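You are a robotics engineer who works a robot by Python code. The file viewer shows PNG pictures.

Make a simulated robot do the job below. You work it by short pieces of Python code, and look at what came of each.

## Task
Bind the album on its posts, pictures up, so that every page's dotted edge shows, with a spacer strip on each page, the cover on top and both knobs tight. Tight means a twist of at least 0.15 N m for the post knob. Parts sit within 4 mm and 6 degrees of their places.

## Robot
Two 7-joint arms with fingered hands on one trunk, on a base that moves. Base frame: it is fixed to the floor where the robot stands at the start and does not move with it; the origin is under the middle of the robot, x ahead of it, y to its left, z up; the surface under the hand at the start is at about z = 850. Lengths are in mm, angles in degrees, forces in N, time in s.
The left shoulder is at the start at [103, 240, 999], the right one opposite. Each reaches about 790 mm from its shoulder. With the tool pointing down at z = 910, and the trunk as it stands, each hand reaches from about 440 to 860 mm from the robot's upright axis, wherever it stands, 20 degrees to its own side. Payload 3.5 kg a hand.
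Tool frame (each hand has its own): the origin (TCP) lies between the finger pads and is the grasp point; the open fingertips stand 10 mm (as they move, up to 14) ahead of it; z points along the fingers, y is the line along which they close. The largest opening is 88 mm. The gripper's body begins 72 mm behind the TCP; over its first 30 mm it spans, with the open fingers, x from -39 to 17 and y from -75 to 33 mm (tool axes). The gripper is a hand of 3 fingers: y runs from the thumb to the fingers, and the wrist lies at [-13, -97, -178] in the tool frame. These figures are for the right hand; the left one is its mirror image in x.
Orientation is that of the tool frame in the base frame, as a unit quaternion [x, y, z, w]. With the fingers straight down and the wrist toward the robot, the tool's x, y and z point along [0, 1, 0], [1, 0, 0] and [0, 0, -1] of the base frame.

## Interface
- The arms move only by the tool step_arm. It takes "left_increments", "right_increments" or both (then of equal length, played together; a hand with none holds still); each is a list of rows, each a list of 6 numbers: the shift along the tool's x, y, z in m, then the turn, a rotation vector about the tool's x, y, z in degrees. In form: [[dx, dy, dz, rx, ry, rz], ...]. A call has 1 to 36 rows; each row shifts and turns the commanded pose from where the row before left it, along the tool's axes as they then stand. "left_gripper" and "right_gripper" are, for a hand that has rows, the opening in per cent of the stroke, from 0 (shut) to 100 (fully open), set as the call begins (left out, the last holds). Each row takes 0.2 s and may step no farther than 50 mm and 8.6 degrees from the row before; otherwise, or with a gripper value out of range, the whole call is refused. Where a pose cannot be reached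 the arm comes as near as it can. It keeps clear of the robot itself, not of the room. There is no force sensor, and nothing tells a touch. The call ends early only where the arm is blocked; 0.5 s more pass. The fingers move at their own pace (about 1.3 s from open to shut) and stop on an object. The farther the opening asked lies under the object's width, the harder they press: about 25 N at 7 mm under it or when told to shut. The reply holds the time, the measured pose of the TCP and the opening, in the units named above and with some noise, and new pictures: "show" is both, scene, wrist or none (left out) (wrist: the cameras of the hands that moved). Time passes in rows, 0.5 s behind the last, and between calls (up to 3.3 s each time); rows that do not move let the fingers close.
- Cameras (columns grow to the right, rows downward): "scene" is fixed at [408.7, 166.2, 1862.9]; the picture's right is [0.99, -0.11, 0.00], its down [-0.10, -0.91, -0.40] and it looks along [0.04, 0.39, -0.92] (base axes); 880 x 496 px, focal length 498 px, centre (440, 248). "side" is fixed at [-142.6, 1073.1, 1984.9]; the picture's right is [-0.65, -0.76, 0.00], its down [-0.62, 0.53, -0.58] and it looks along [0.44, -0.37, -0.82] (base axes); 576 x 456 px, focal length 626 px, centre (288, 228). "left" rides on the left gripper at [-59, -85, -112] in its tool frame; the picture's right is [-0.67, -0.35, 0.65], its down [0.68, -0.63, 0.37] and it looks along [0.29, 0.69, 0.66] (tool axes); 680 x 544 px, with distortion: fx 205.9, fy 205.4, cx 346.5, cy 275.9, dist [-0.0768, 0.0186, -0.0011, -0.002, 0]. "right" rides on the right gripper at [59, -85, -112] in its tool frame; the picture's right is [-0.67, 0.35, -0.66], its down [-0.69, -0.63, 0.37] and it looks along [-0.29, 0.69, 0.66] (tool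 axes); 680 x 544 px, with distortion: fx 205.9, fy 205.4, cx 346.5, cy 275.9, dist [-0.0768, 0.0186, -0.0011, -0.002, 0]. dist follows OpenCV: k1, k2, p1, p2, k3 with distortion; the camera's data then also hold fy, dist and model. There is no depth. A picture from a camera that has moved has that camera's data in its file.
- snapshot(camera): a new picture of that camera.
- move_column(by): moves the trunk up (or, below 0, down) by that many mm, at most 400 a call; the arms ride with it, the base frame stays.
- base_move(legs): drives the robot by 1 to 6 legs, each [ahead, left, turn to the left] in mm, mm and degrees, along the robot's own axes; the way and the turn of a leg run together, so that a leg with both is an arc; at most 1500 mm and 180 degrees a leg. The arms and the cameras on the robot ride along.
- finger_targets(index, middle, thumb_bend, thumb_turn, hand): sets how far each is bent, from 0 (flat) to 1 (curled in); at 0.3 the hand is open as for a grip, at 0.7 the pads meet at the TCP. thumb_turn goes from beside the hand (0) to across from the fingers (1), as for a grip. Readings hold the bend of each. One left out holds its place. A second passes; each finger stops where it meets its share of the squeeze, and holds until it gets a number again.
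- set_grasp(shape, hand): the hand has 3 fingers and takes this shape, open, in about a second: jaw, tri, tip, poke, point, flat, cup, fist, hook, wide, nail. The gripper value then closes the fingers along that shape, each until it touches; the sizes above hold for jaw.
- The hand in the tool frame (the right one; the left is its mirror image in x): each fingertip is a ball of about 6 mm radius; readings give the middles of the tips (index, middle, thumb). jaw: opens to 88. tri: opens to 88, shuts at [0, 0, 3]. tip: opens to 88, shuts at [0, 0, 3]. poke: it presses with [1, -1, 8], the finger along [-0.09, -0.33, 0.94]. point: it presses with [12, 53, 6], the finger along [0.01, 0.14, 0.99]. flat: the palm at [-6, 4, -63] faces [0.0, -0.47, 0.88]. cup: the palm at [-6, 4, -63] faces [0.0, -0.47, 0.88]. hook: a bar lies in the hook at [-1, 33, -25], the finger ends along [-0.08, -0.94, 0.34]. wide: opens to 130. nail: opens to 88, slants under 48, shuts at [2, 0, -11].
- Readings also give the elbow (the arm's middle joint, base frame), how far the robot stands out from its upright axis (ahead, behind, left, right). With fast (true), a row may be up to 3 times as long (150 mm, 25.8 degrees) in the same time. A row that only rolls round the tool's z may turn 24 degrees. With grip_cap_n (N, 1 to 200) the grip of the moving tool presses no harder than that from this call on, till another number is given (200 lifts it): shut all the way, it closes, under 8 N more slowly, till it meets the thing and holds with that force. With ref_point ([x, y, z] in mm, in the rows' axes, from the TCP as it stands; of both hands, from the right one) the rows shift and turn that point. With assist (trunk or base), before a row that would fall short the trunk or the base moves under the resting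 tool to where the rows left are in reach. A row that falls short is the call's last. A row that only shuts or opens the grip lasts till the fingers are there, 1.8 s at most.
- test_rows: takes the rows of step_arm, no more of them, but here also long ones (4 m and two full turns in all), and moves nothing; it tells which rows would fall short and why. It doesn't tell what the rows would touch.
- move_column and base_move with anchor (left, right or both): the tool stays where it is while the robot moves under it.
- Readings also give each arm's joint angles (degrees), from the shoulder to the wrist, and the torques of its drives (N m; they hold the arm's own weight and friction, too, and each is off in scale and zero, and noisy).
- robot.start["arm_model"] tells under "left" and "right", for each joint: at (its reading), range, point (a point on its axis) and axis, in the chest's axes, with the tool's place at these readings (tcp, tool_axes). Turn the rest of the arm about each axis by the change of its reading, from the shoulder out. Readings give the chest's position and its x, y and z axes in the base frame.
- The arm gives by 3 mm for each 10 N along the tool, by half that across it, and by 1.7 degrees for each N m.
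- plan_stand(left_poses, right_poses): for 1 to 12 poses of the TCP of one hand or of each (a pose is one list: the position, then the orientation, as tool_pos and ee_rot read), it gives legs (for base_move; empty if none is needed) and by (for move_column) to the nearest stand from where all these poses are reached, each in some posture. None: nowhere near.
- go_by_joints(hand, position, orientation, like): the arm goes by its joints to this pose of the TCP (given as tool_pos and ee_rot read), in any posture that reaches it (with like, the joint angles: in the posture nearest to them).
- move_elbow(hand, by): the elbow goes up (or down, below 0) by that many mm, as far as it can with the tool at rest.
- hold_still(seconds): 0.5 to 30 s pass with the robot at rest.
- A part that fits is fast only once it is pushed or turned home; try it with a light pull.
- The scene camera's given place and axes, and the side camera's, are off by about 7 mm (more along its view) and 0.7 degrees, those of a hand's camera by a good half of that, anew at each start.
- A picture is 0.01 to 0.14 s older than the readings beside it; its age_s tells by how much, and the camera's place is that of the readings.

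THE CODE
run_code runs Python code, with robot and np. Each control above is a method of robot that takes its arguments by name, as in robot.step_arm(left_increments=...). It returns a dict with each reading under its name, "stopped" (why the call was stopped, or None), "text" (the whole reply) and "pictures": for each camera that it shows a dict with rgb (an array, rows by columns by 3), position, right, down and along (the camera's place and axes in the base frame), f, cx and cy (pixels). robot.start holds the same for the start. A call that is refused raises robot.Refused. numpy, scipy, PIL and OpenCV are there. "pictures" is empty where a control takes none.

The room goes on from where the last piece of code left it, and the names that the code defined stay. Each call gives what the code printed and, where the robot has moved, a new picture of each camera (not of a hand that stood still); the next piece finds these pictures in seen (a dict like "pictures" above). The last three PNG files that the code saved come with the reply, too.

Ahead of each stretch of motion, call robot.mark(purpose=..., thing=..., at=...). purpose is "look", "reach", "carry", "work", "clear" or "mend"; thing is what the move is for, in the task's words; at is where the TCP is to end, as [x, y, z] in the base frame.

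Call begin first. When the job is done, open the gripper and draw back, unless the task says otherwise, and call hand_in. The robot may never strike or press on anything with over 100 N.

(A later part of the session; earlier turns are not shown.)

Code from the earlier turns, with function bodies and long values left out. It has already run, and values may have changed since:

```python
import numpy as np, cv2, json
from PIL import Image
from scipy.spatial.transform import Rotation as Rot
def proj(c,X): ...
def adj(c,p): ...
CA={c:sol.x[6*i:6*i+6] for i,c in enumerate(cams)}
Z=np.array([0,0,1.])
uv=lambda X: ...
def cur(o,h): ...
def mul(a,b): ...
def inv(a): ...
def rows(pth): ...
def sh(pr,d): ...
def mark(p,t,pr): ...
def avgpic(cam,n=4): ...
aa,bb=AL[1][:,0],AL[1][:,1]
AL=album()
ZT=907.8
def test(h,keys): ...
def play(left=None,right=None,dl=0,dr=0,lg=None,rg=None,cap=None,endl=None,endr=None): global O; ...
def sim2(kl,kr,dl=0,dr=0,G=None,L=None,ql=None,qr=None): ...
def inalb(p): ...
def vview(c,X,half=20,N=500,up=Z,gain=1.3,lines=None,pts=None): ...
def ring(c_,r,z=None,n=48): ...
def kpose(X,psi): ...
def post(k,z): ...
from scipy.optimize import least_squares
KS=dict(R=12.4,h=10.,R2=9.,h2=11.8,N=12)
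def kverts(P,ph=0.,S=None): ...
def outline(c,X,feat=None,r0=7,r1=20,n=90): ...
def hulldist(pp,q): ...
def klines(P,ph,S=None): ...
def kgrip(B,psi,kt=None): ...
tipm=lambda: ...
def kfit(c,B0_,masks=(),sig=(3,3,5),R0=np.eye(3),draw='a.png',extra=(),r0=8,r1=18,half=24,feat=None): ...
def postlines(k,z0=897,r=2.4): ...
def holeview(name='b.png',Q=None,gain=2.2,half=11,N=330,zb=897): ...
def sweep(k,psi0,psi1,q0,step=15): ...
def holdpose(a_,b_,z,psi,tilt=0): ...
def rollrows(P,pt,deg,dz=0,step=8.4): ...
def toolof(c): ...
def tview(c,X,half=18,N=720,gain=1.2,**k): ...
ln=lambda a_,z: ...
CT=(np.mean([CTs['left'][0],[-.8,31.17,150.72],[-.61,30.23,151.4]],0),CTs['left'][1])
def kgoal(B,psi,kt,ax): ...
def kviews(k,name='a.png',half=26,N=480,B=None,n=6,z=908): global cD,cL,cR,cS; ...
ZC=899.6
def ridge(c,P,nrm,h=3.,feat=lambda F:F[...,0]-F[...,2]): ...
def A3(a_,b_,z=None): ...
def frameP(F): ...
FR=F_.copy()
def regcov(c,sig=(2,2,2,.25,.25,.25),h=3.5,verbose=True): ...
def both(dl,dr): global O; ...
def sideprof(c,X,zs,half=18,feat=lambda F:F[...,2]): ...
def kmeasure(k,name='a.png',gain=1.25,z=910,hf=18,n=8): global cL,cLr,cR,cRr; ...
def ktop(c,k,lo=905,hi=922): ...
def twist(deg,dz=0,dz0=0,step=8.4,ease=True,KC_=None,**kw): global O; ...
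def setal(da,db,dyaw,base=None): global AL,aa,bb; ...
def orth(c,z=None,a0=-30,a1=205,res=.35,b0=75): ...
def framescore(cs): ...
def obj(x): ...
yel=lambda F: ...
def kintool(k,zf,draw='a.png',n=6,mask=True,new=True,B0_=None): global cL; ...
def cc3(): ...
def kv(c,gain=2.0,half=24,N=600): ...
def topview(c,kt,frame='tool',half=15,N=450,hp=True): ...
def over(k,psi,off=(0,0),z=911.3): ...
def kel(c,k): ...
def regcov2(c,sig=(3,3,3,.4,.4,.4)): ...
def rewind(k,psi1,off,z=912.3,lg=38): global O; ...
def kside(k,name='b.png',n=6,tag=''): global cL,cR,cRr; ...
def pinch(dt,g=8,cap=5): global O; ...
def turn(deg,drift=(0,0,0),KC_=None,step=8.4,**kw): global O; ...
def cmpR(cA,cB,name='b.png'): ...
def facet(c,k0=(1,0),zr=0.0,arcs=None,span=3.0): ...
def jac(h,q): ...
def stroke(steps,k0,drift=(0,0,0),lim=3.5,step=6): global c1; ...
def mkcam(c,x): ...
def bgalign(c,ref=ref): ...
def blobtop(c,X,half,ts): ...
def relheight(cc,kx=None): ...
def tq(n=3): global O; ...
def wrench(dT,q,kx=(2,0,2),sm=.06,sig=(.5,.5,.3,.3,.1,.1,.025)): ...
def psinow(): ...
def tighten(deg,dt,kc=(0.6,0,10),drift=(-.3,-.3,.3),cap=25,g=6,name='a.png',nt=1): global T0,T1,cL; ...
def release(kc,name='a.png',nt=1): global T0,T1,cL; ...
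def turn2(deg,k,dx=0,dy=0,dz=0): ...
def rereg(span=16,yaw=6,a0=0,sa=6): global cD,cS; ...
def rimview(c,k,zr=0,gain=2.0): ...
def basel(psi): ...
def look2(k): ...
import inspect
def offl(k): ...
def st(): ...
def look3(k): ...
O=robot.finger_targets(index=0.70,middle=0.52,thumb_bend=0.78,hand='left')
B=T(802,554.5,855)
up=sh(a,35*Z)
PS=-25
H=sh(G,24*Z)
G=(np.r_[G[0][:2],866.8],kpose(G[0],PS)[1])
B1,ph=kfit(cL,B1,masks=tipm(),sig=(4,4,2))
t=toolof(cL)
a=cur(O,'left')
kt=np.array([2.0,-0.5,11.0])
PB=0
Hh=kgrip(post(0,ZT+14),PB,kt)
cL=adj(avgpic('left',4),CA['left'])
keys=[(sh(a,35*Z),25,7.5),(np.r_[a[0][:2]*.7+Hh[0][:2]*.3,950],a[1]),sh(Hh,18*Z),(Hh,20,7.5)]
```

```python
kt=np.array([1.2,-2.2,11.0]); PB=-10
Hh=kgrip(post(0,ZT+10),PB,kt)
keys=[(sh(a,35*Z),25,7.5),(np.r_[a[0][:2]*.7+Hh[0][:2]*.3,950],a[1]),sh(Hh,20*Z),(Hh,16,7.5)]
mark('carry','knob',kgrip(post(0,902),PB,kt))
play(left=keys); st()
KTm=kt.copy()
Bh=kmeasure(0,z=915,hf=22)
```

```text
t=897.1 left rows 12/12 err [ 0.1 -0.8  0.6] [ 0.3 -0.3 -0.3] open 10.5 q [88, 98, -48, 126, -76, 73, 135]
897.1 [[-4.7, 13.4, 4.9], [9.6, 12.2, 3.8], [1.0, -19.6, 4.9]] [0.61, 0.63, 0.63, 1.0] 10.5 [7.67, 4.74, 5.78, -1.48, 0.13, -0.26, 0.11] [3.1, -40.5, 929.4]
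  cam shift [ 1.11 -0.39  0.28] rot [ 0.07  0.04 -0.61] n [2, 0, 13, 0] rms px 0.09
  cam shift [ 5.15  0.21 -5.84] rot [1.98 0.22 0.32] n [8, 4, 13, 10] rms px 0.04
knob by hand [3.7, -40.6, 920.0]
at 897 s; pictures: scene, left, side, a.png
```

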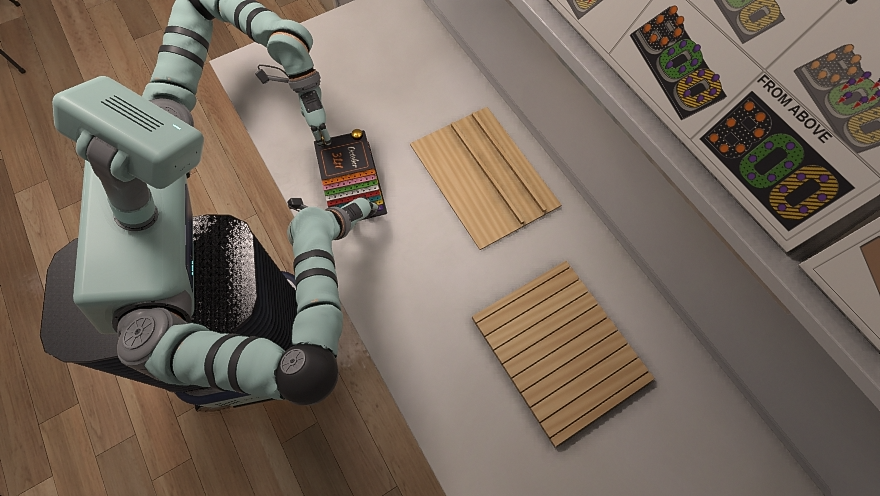

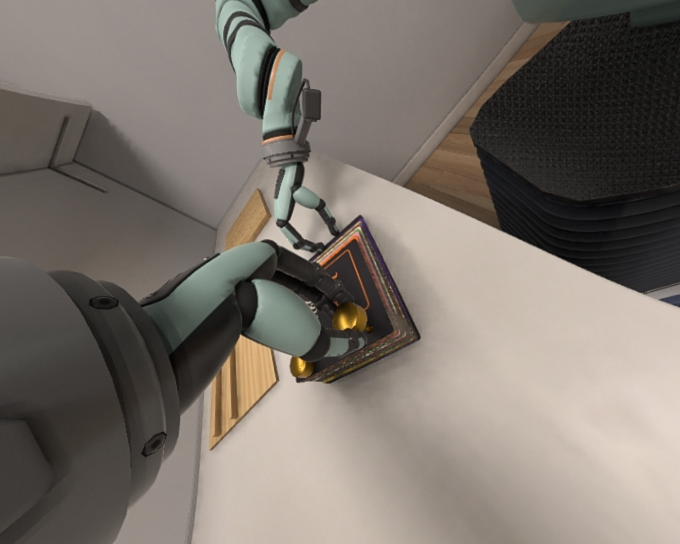

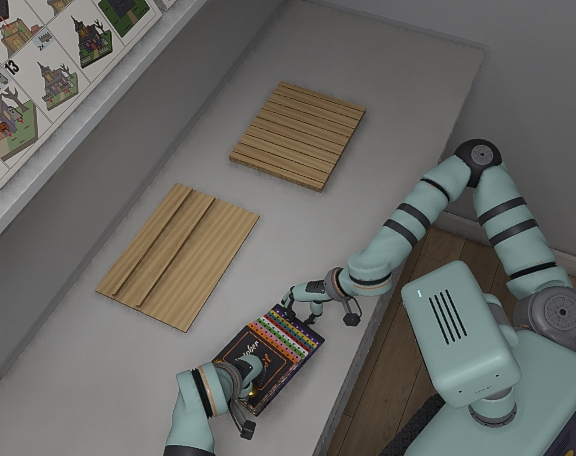

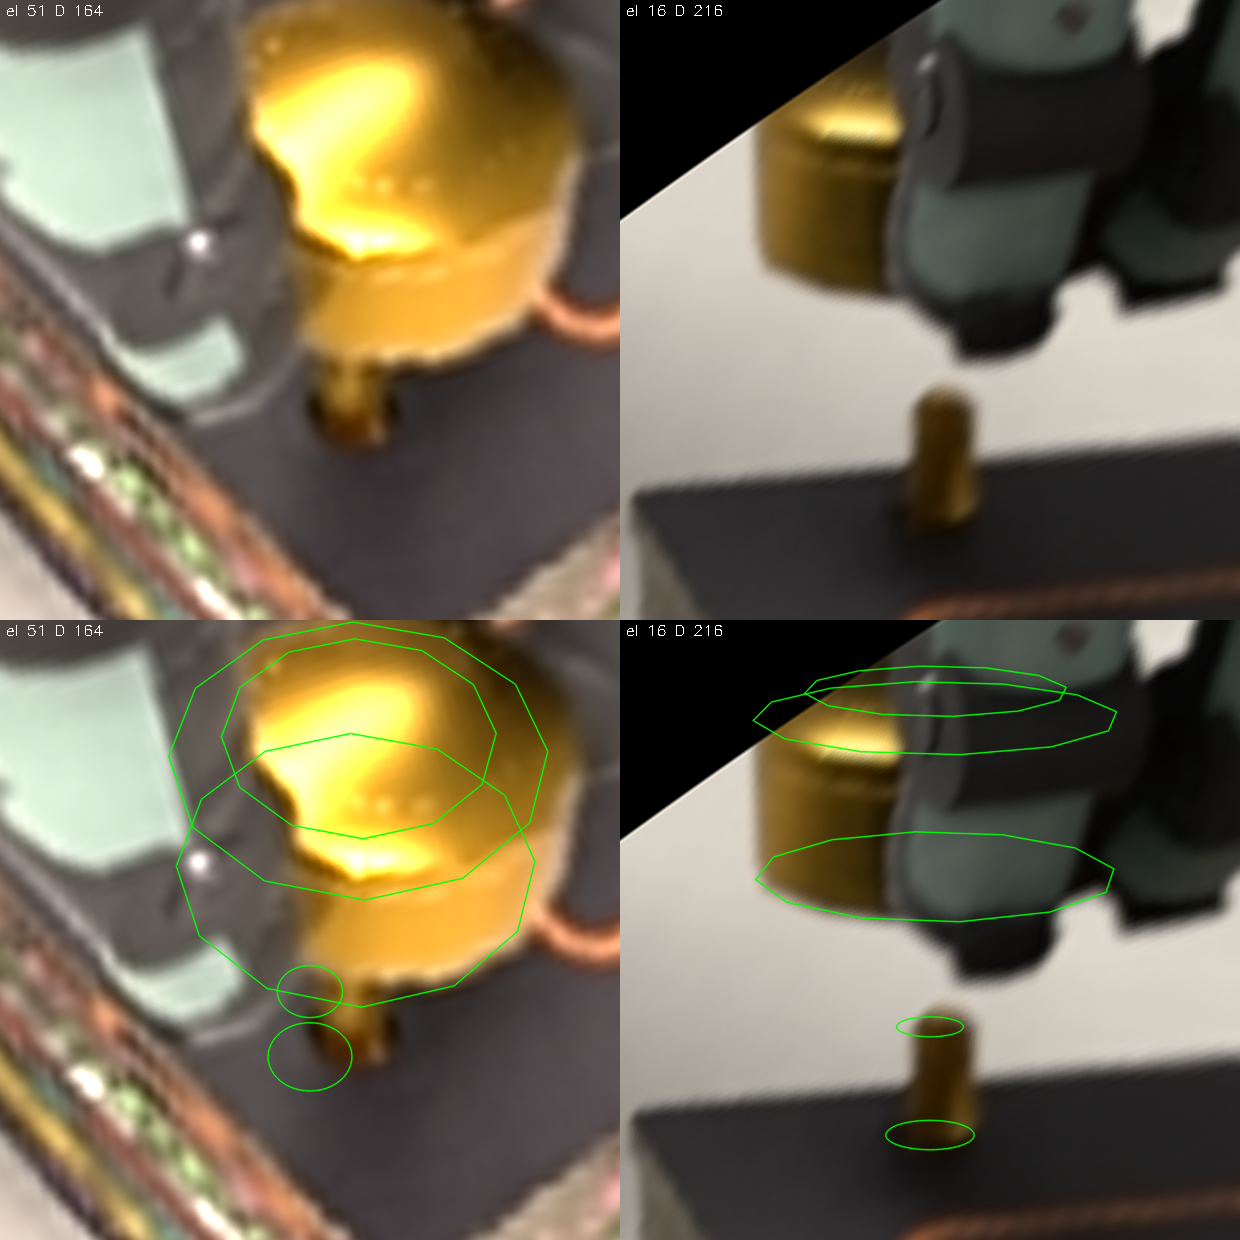

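```python
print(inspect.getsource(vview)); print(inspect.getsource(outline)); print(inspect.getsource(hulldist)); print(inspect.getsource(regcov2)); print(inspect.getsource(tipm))
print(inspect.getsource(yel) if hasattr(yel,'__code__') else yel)
cL=adj(avgpic('left',12),CA['left']); cR=adj(avgpic('right',12),CA['right']); cRr=regcov2(cR)
Image.fromarray(np.hstack([vview(cL,post(0,917),22,900,gain=1.2),vview(cRr,post(0,917),22,900,gain=1.8)])).save('a.png')
```

```text
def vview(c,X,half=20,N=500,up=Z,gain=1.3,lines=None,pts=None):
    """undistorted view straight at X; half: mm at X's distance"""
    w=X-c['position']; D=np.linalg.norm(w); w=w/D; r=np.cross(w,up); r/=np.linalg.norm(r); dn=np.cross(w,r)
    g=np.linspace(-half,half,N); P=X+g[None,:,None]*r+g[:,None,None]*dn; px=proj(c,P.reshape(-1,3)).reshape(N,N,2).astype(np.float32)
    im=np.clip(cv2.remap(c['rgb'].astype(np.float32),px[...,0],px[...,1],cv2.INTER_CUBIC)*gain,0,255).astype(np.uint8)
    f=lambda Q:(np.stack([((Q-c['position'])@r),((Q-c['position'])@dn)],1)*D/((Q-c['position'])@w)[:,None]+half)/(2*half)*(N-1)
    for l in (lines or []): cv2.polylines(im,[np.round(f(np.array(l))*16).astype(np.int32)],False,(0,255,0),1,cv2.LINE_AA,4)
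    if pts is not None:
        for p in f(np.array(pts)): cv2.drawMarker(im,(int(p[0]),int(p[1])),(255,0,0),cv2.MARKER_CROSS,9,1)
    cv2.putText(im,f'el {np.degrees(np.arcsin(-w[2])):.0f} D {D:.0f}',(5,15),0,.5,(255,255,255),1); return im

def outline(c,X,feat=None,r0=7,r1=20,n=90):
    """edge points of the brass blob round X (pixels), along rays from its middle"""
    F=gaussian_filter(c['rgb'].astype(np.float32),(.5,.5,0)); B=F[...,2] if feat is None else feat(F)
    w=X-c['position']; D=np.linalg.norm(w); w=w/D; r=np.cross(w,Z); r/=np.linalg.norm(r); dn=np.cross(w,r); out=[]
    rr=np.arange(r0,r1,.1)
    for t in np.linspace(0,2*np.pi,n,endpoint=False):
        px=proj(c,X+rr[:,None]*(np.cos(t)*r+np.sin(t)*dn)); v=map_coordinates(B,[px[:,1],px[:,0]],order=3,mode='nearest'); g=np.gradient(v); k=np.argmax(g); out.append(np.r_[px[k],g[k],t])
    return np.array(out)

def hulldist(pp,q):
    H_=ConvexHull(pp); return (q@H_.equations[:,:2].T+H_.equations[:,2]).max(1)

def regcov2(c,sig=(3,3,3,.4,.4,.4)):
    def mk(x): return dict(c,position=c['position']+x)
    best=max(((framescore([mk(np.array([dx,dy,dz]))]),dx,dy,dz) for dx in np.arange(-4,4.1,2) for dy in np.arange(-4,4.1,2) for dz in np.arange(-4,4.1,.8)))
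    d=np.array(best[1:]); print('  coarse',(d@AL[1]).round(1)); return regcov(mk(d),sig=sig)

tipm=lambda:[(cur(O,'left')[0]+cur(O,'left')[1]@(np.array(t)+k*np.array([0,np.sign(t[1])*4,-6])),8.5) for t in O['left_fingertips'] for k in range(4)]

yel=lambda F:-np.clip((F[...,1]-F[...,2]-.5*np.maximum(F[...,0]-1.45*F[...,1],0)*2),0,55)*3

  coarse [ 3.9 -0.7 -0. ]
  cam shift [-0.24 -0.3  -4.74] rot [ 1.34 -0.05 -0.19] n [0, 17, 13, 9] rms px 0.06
at 897 s; pictures: a.png
```

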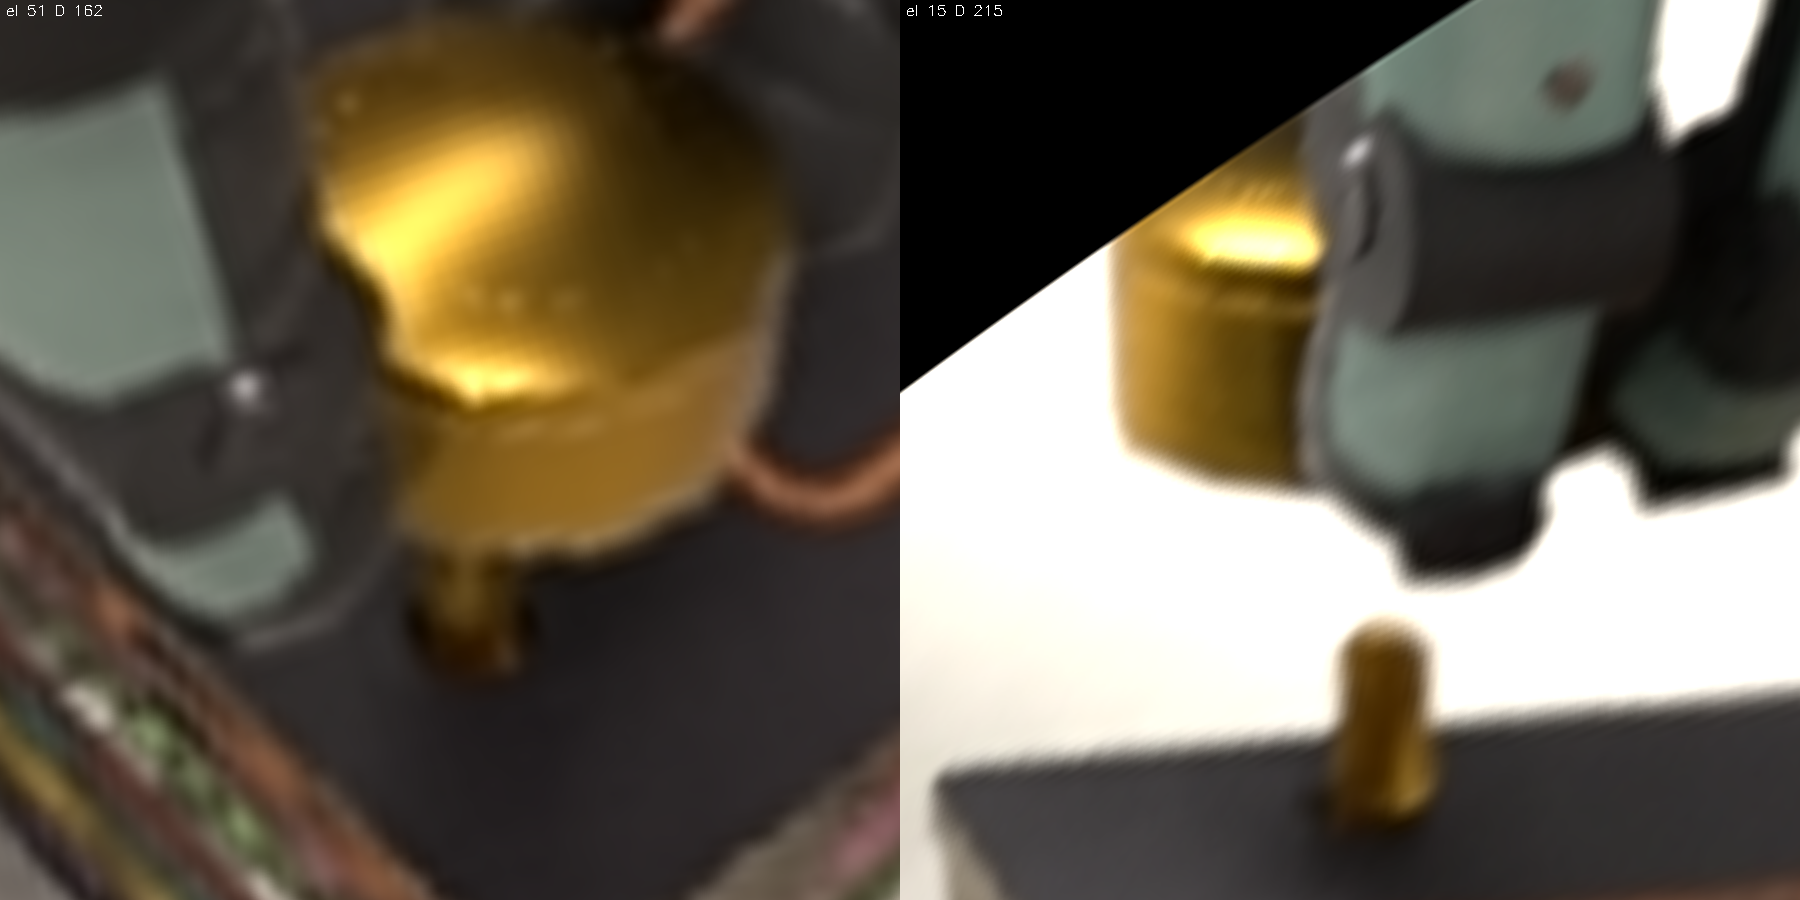

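```python
def vray(c,X,half,N,px):
    w=X-c['position']; D=np.linalg.norm(w); w=w/D; r=np.cross(w,Z); r/=np.linalg.norm(r); dn=np.cross(w,r)
    g=np.array(px,float).reshape(-1,2)/(N-1)*2*half-half; return X+g[:,:1]*r+g[:,1:]*dn
def anchor(c,X,half,N,px,Pt):
    """shift the camera so that view pixel px looks at Pt"""
    q=vray(c,X,half,N,px)[0]; w=q-c['position']; w/=np.linalg.norm(w); d=Pt-c['position']; s=d-w*(d@w); return dict(c,position=c['position']+s),s
X0=post(0,917)
oL=proj(cL,vray(cL,X0,22,900,[(330,65),(400,30),(480,17),(560,25),(760,150),(790,220),(785,290),(765,380),(745,450),(715,495),(660,535),(600,560),(450,550)]))
rL=proj(cL,vray(cL,X0,22,900,[(410,385),(470,412),(560,408),(640,385),(740,328)]))
oR=proj(cRr,vray(cRr,X0,22,900,[(210,260),(213,340),(217,420),(235,452),(300,478),(390,488)]))
cLa,sL=anchor(cL,X0,22,900,(470,622),post(0,ZC)); cRa,sR=anchor(cRr,X0,22,900,(485,803),post(0,ZC)); print(sL@AL[1],sR@AL[1])
def kf(x):
    R=Rot.from_rotvec(np.radians(x[3])*aa+np.radians(x[4])*bb).as_matrix(); P=(post(0,0)+x[0]*aa+x[1]*bb+x[2]*Z,R); return P
def res(x):
    V=kverts(kf(x),x[5],dict(KS,R=12.4))
    return np.r_[hulldist(proj(cLa,V),oL)*.8/.3,hulldist(proj(cLa,V[12:]),rL)*.8/.4,hulldist(proj(cRa,V),oR)*.6/.3,x[3:5]/8]
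for ph in (0,10,20):
    r=least_squares(res,[0,0,919,0,0,ph],loss='soft_l1'); print(r.x.round(2),r.cost.round(2))
    if ph==0 or r.cost<rb.cost: rb=r
P=kf(rb.x); ll=klines(P,rb.x[5])+[ring(post(0,ZT),2.3),ring(post(0,ZC),3.1)]
Image.fromarray(np.hstack([vview(cLa,X0,22,900,gain=1.2,lines=ll),vview(cRa,X0,22,900,gain=1.3,lines=ll)])).save('a.png')
t=toolof(cLa); print('knob in tool',t[1].T@(P[0]-t[0]),'axis',t[1].T@P[1][:,2],'tcp',inalb(t[0]))
```

```text
[-1.82 -0.44 -1.13] [-0.82 -1.61  0.83]
[  1.58  -1.02 920.19   2.01   1.38  -2.5 ] 6.08
[  1.16  -1.13 920.51   2.96   2.93   7.95] 5.81
[  1.41  -1.01 920.21   2.13   1.72  21.46] 6.78
knob in tool [-0.24 -1.36  9.27] axis [-0.06  0.04 -1.  ] tcp [2.5, -40.6, 929.8]
at 897 s; pictures: a.png
```

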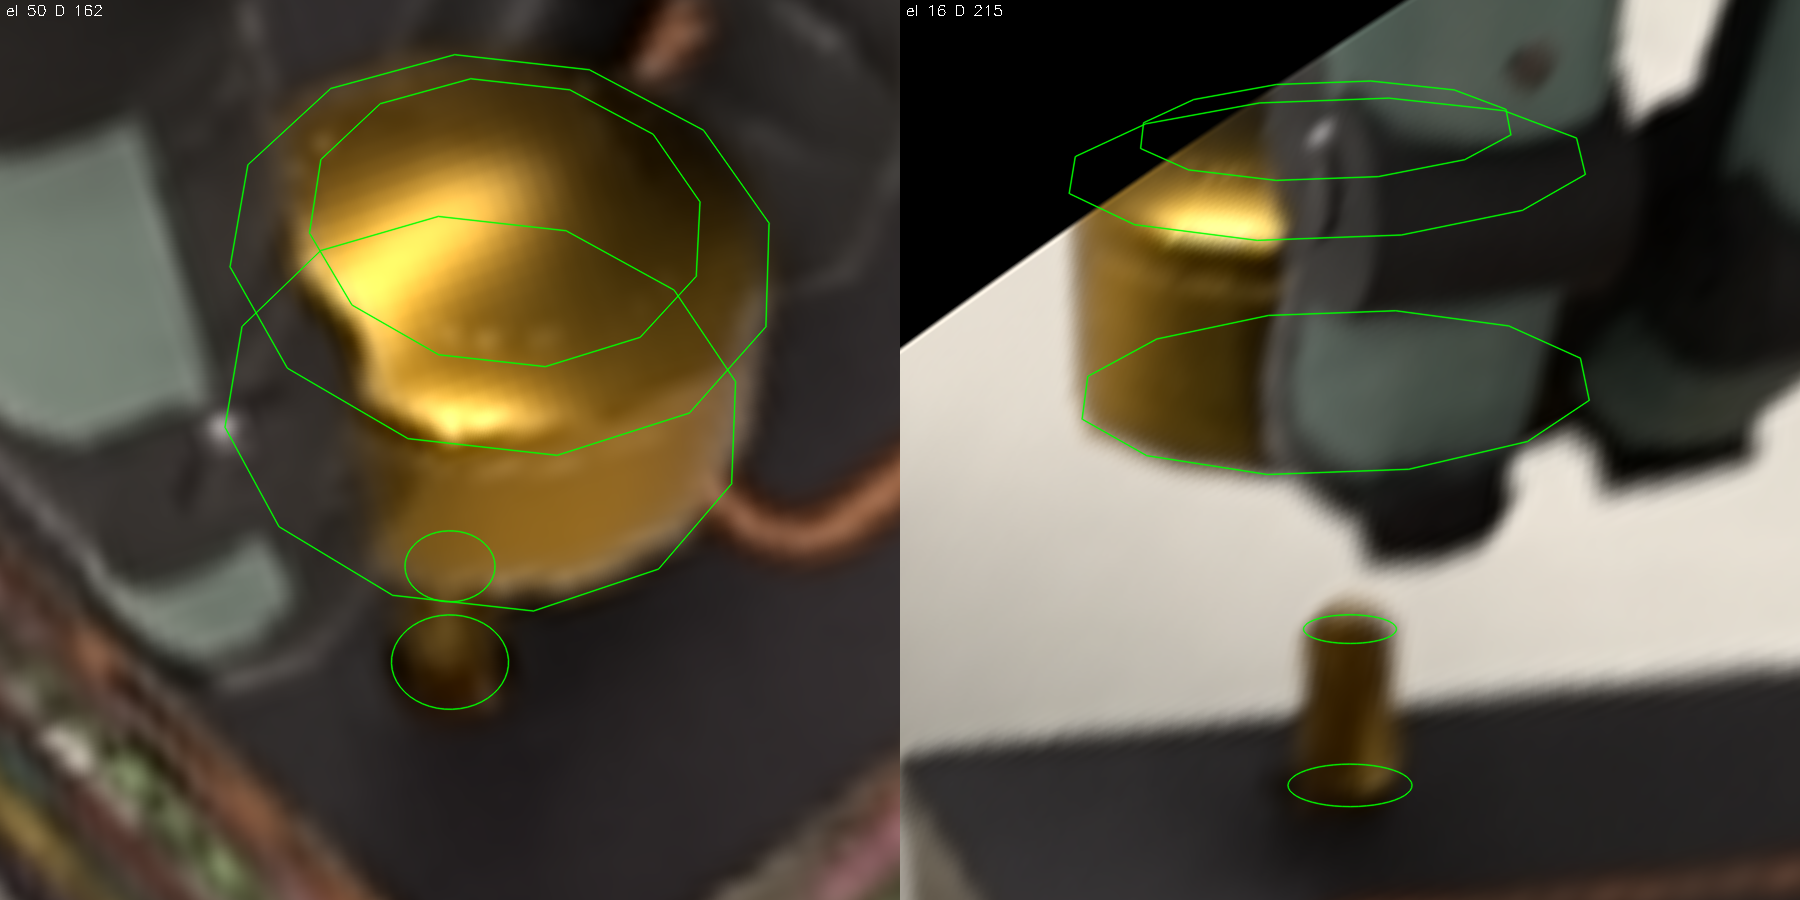

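```python
a=cur(O,'left'); kt=np.array([-0.1,-1.4,9.4]); Bk=a[0]+a[1]@kt
Rc=Rot.from_rotvec(-np.radians(2.3)*aa-np.radians(1.8)*bb).as_matrix()
Bn=Bk-1.3*aa+1.05*bb-9.8*Z; G=(Bn-Rc@a[1]@kt,Rc@a[1])
mark('carry','knob',sh(G,-8.5*Z))
play(left=[(G,4,3)]); st()
cL=adj(avgpic('left',12),CA['left']); cR=adj(avgpic('right',12),CA['right']); cRr=regcov2(cR); X0=post(0,911)
cLa=dict(cL,position=cL['position']+sL); cRa=dict(cRr,position=cRr['position']+sR)
ll=klines((post(0,910.5),np.eye(3)),8,)+[ring(post(0,ZT),2.3),ring(post(0,ZC),3.1)]
Image.fromarray(np.vstack([np.hstack([vview(cLa,X0,22,900,gain=1.2,lines=l),vview(cRa,X0,22,900,gain=1.5,lines=l)]) for l in (None,ll)])).save('a.png')
```

```text
t=898.2 left rows 4/4 err [-0.  -1.6 -0. ] [-0.3  0.1 -0. ] open 10.4 q [85, 98, -49, 125, -73, 71, 133]
898.2 [[-4.7, 13.4, 4.9], [9.6, 12.2, 3.8], [1.0, -19.6, 4.9]] [0.61, 0.64, 0.63, 1.0] 10.4 [7.11, 6.07, 5.85, -1.1, 0.16, -0.22, 0.09] [3.0, -38.6, 919.6]
  coarse [ 3.6 -2.6 -0. ]
  cam shift [-1.87  1.52 -5.99] rot [ 1.44 -0.16 -0.06] n [0, 17, 13, 11] rms px 0.06
at 898 s; pictures: scene, left, side, a.png
```

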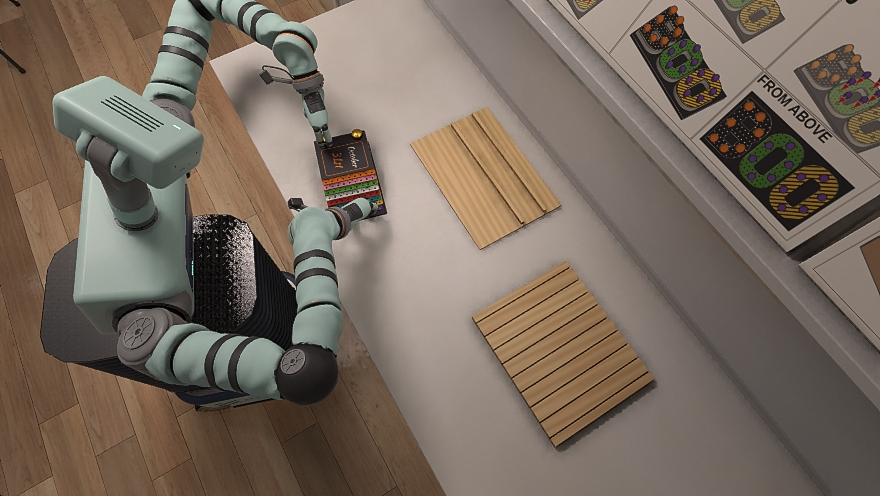

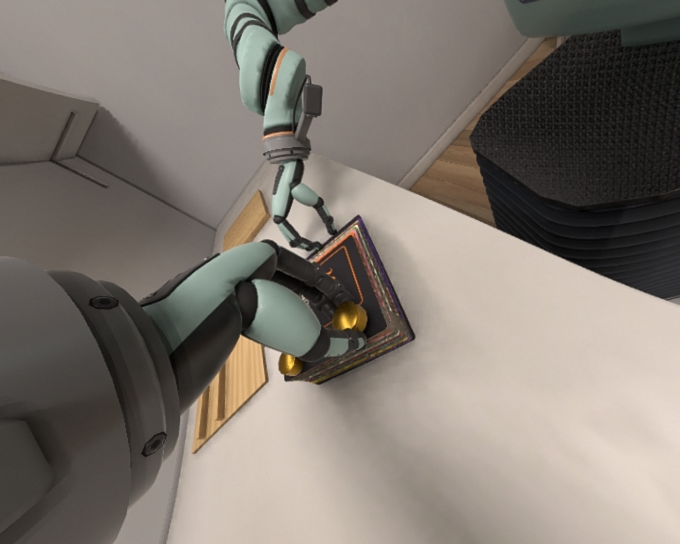

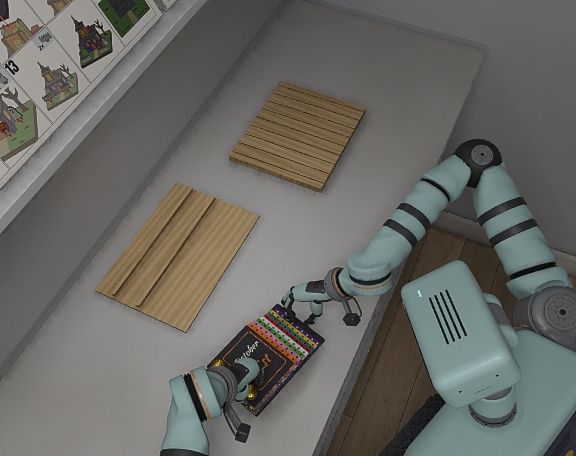

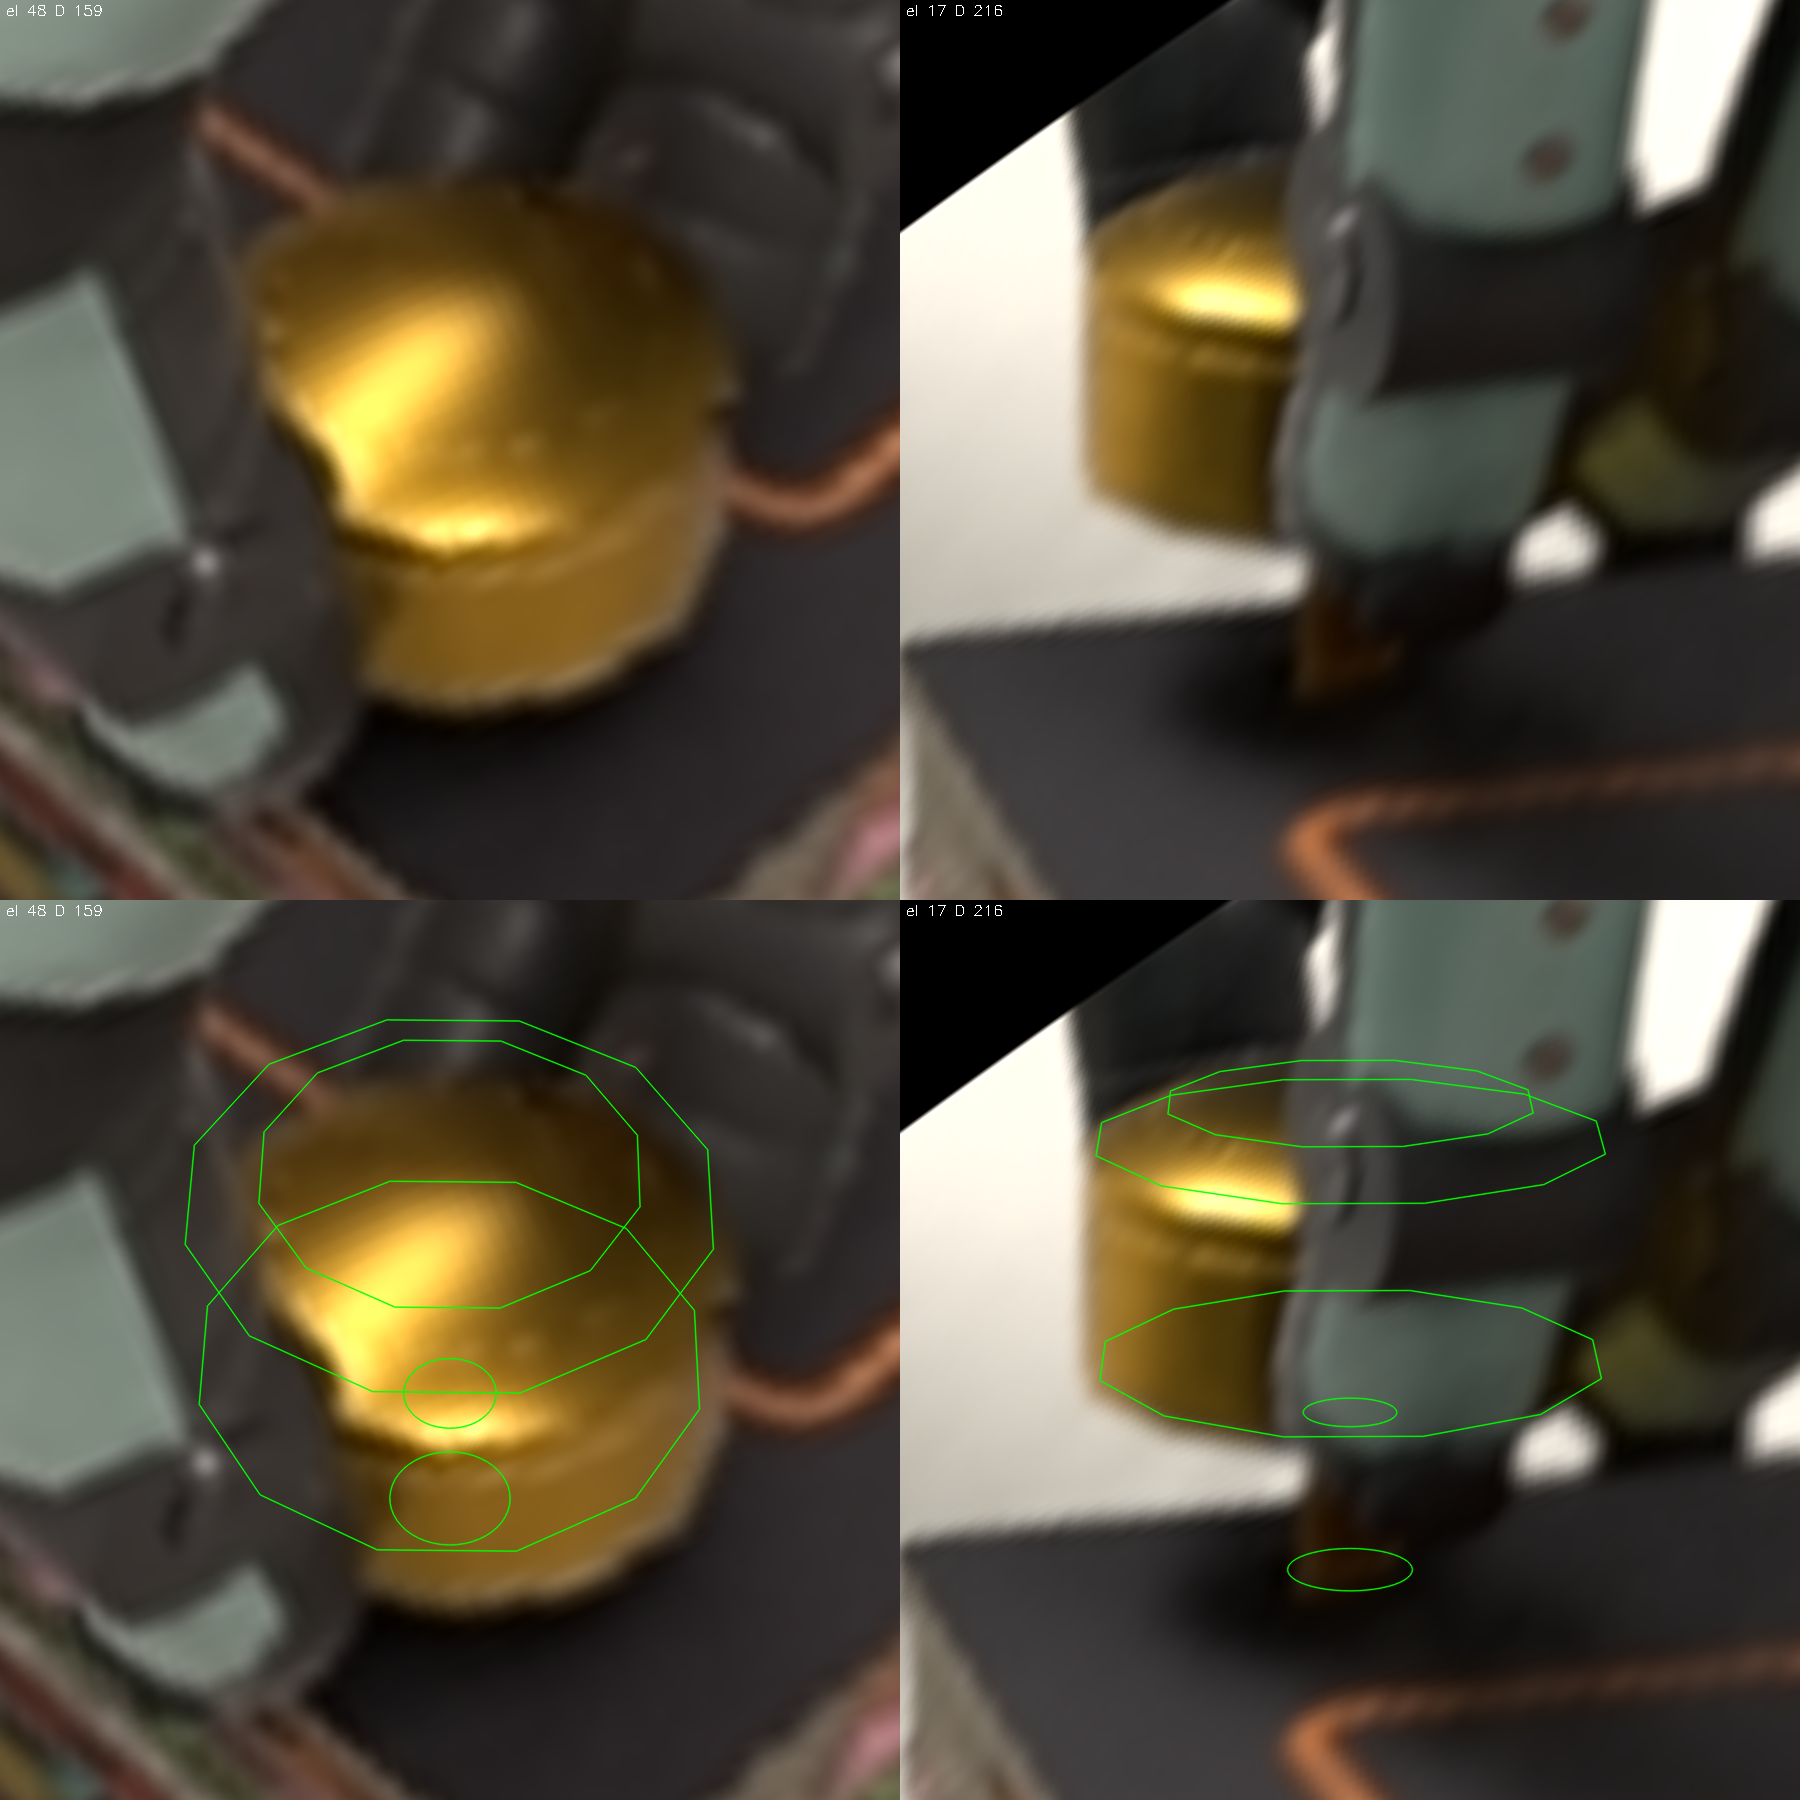

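```python
t0=(AL[0]+2.5*aa-40.6*bb+929.8*Z,kpose(X0,-10)[1]); cam0=mul(t0,inv(CT)); c_old=dict(position=cam0[0])
def onc(c,X,px,z=ZC):
    q=vray(c,X,22,900,px); w=q-c['position']; return c['position']+w*((z-c['position'][2])/w[:,2:3])
old=onc(c_old,post(0,917),[(800,540),(735,505),(890,485),(450,662)]); new=onc(cLa,post(0,911),[(800,506),(735,487),(890,445)])
print([inalb(p) for p in old],[inalb(p) for p in new])
d=(old[0]-new[0]); print('shift',d@AL[1])
cLb=dict(cLa,position=cLa['position']+d); t=toolof(cLb); print('knob foot',inalb(t[0]+t[1]@np.array([-0.1,-1.4,9.4])))
print(FR); Pf=[p for p,_ in frameP(FR)]
Image.fromarray(np.hstack([vview(cLb,post(0,905)+15*aa,45,900,gain=1.5,lines=Pf+klines((post(0,910.4),np.eye(3)),8)),vview(cLb,X0,22,900,gain=1.2,lines=ll)])).save('a.png')
```

```text
[[19.8, -46.6, 899.6], [18.9, -42.4, 899.6], [26.3, -47.2, 899.6], [0.0, -40.0, 899.6]] [[17.4, -48.9, 899.6], [16.0, -45.6, 899.6], [24.1, -49.5, 899.6]]
shift [2.39 2.33 0.  ]
knob foot [1.0, -39.5, 908.3]
[ 18.72  92.42 -47.7   47.55  -0.  ]
at 898 s; pictures: a.png
```

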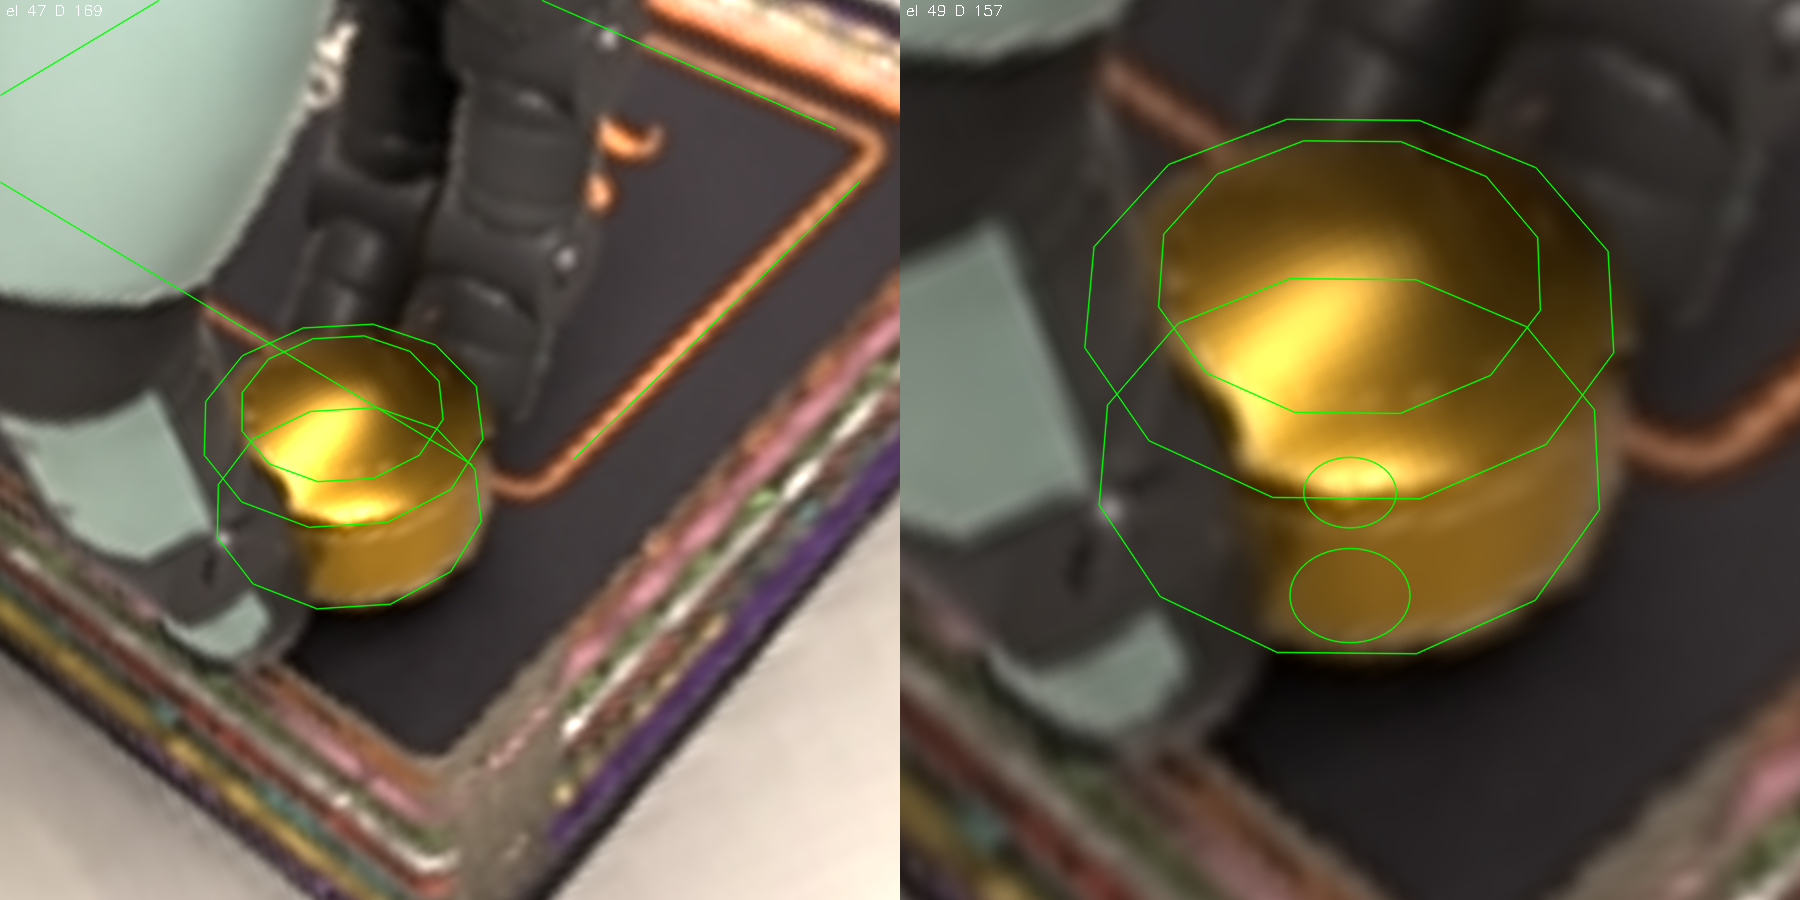

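```python
a=cur(O,'left'); G1=sh(a,-0.7*aa+0.7*bb-0.7*Z); G2=sh(G1,-6.6*Z)
mark('carry','knob',G2); T00=np.array(O['left_joint torques'])
O=robot.step_arm(left_increments=rows([a,G1,G1]+[sh(G1,-z*Z) for z in (1.3,2.6,3.9,5.2,6.6)])); st()
cL=adj(avgpic('left',8),CA['left']); cR=adj(avgpic('right',8),CA['right']); cRr=regcov2(cR); X0=post(0,907)
cRa=dict(cRr,position=cRr['position']+sR)
ll=klines((post(0,903.1),np.eye(3)),8,)+[ring(post(0,ZC),3.1)]
Image.fromarray(np.hstack([kv(cL,gain=1.3,N=650),vview(cRa,X0,22,650,gain=1.8),vview(cRa,X0,22,650,gain=1.8,lines=ll)])).save('a.png')
wrench(np.array(O['left_joint torques'])-T00,O['left_joint angles'],(0,-1.4,9));
```

```text
899.9 [[-4.5, 15.2, 4.7], [9.6, 12.2, 3.8], [2.5, -17.7, 4.1]] [0.6, 0.64, 0.65, 1.0] 10.4 [7.13, 6.84, 6.08, -0.93, 0.26, -0.08, 0.11] [1.0, -39.1, 911.3]
  coarse [ 3.6 -2.6  0.8]
  cam shift [ 0.13  1.93 -5.56] rot [ 1.57  0.07 -0.05] n [0, 17, 13, 10] rms px 0.05
  F [-0.7 -1.2 -1.2] M [-0.    0.01 -0.  ] +- [0.06 0.06 0.05] resid [-0.18  0.43  0.03  0.15  0.01 -0.03  0.  ]
at 900 s; pictures: scene, left, side, a.png
```

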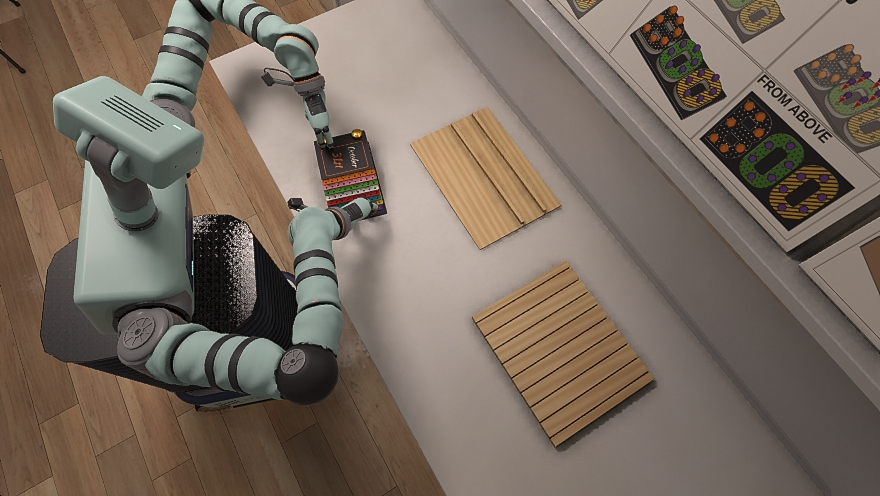

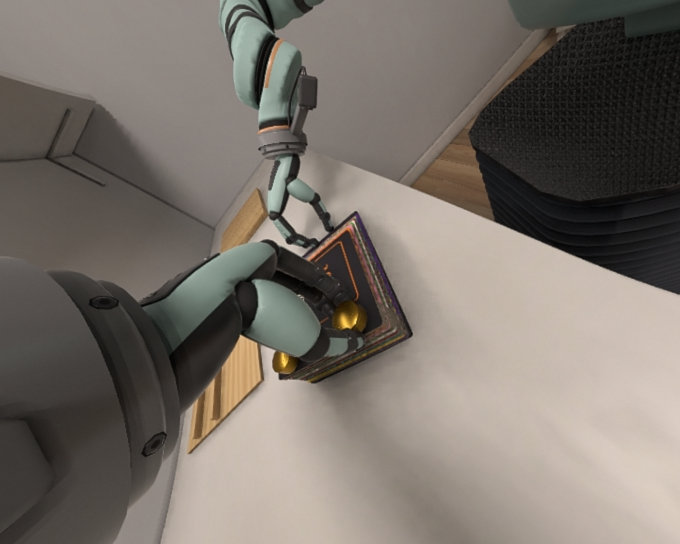

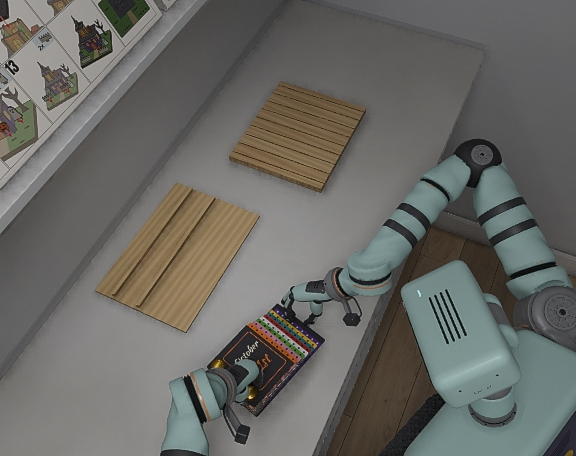

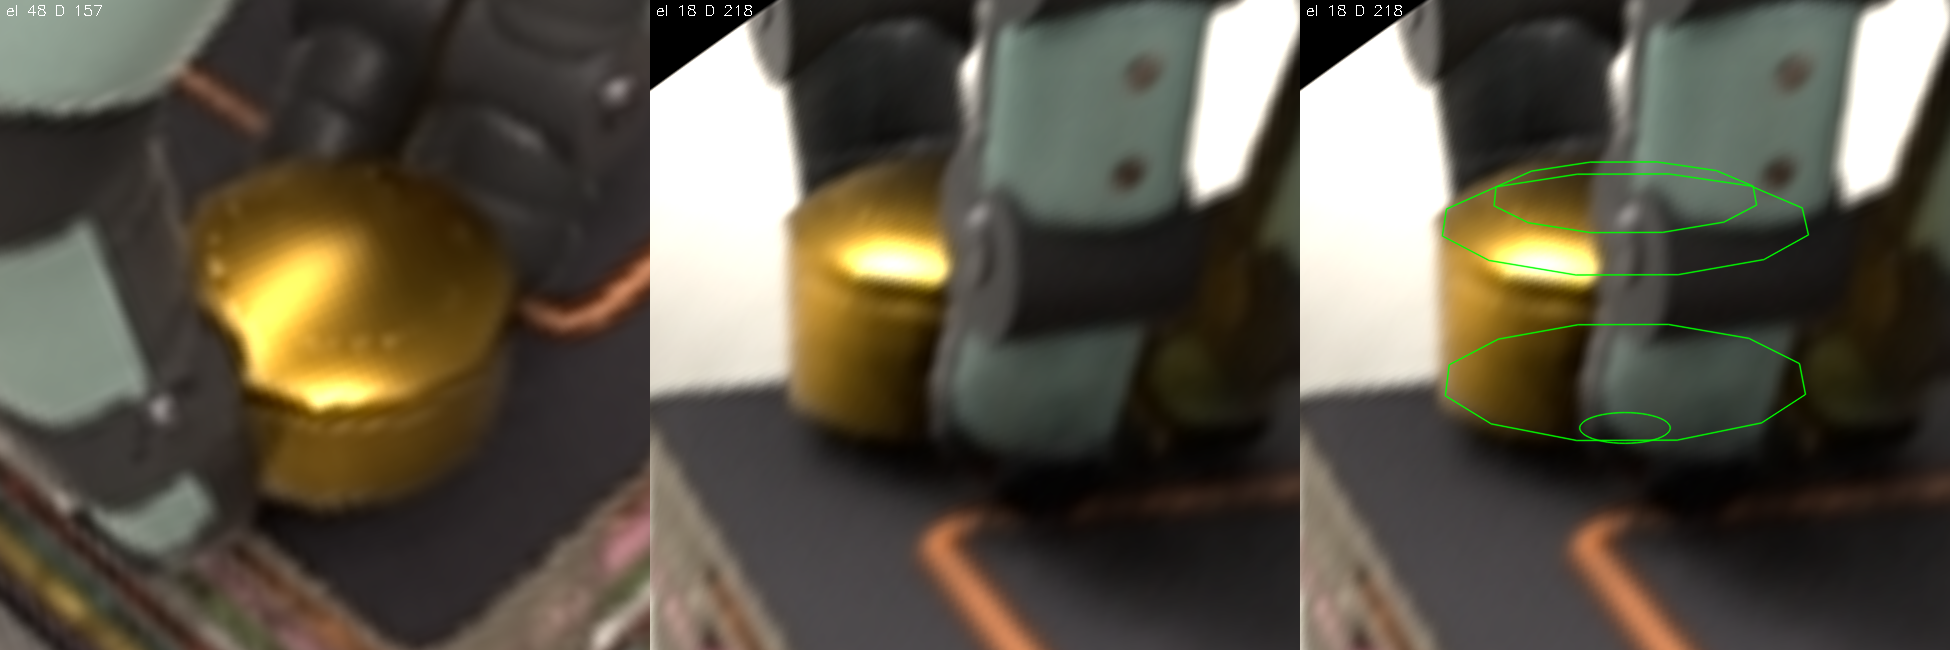

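```python
KC=np.array([0.3,-0.5,9.4])
turn(110,(-0.9,-0.6,-0.3)); st()
cL=adj(avgpic('left',6),CA['left']); r1=facet(cL,(0.3,-.5),zr=-1.8,span=3); print('album phase',round((r1[0]+psinow())%30,1))
kside(0,'a.png',tag='B110')
```

```text
t=903.2 None psi 99.7 tcp [0.6, -39.9, 912.1] tips [[-4.5, 15.2, 4.7], [9.6, 12.2, 3.8], [1.1, -18.2, 4.0]] open 10.0 (array([-0.6, -1.3]), np.float64(17.0)) tq [0.11, 0.48, 0.13]
903.2 [[-4.5, 15.2, 4.7], [9.6, 12.2, 3.8], [1.1, -18.2, 4.0]] [0.6, 0.64, 0.64, 1.0] 10.0 [12.93, 3.68, 6.3, -1.17, 0.11, 0.48, 0.13] [0.6, -39.9, 912.1]
  facet 2.0 strength 0.0054 centre -1.3,0.3 R 12.6
album phase 11.7
  coarse [ 3.9 -0.7 -0.8]
  cam shift [-0.02 -0.58 -2.54] rot [ 0.49 -0.51 -0.2 ] n [0, 17, 13, 1] rms px 0.06
[('A after 7th', np.float64(914.55), np.float64(14.8)), ('A after 8th', np.float64(914.1), np.float64(14.3)), ('A after 12', np.float64(914.7), np.float64(15.2)), ('B110', np.float64(914.34), np.float64(17.3))]
at 903 s; pictures: scene, left, side, a.png
```

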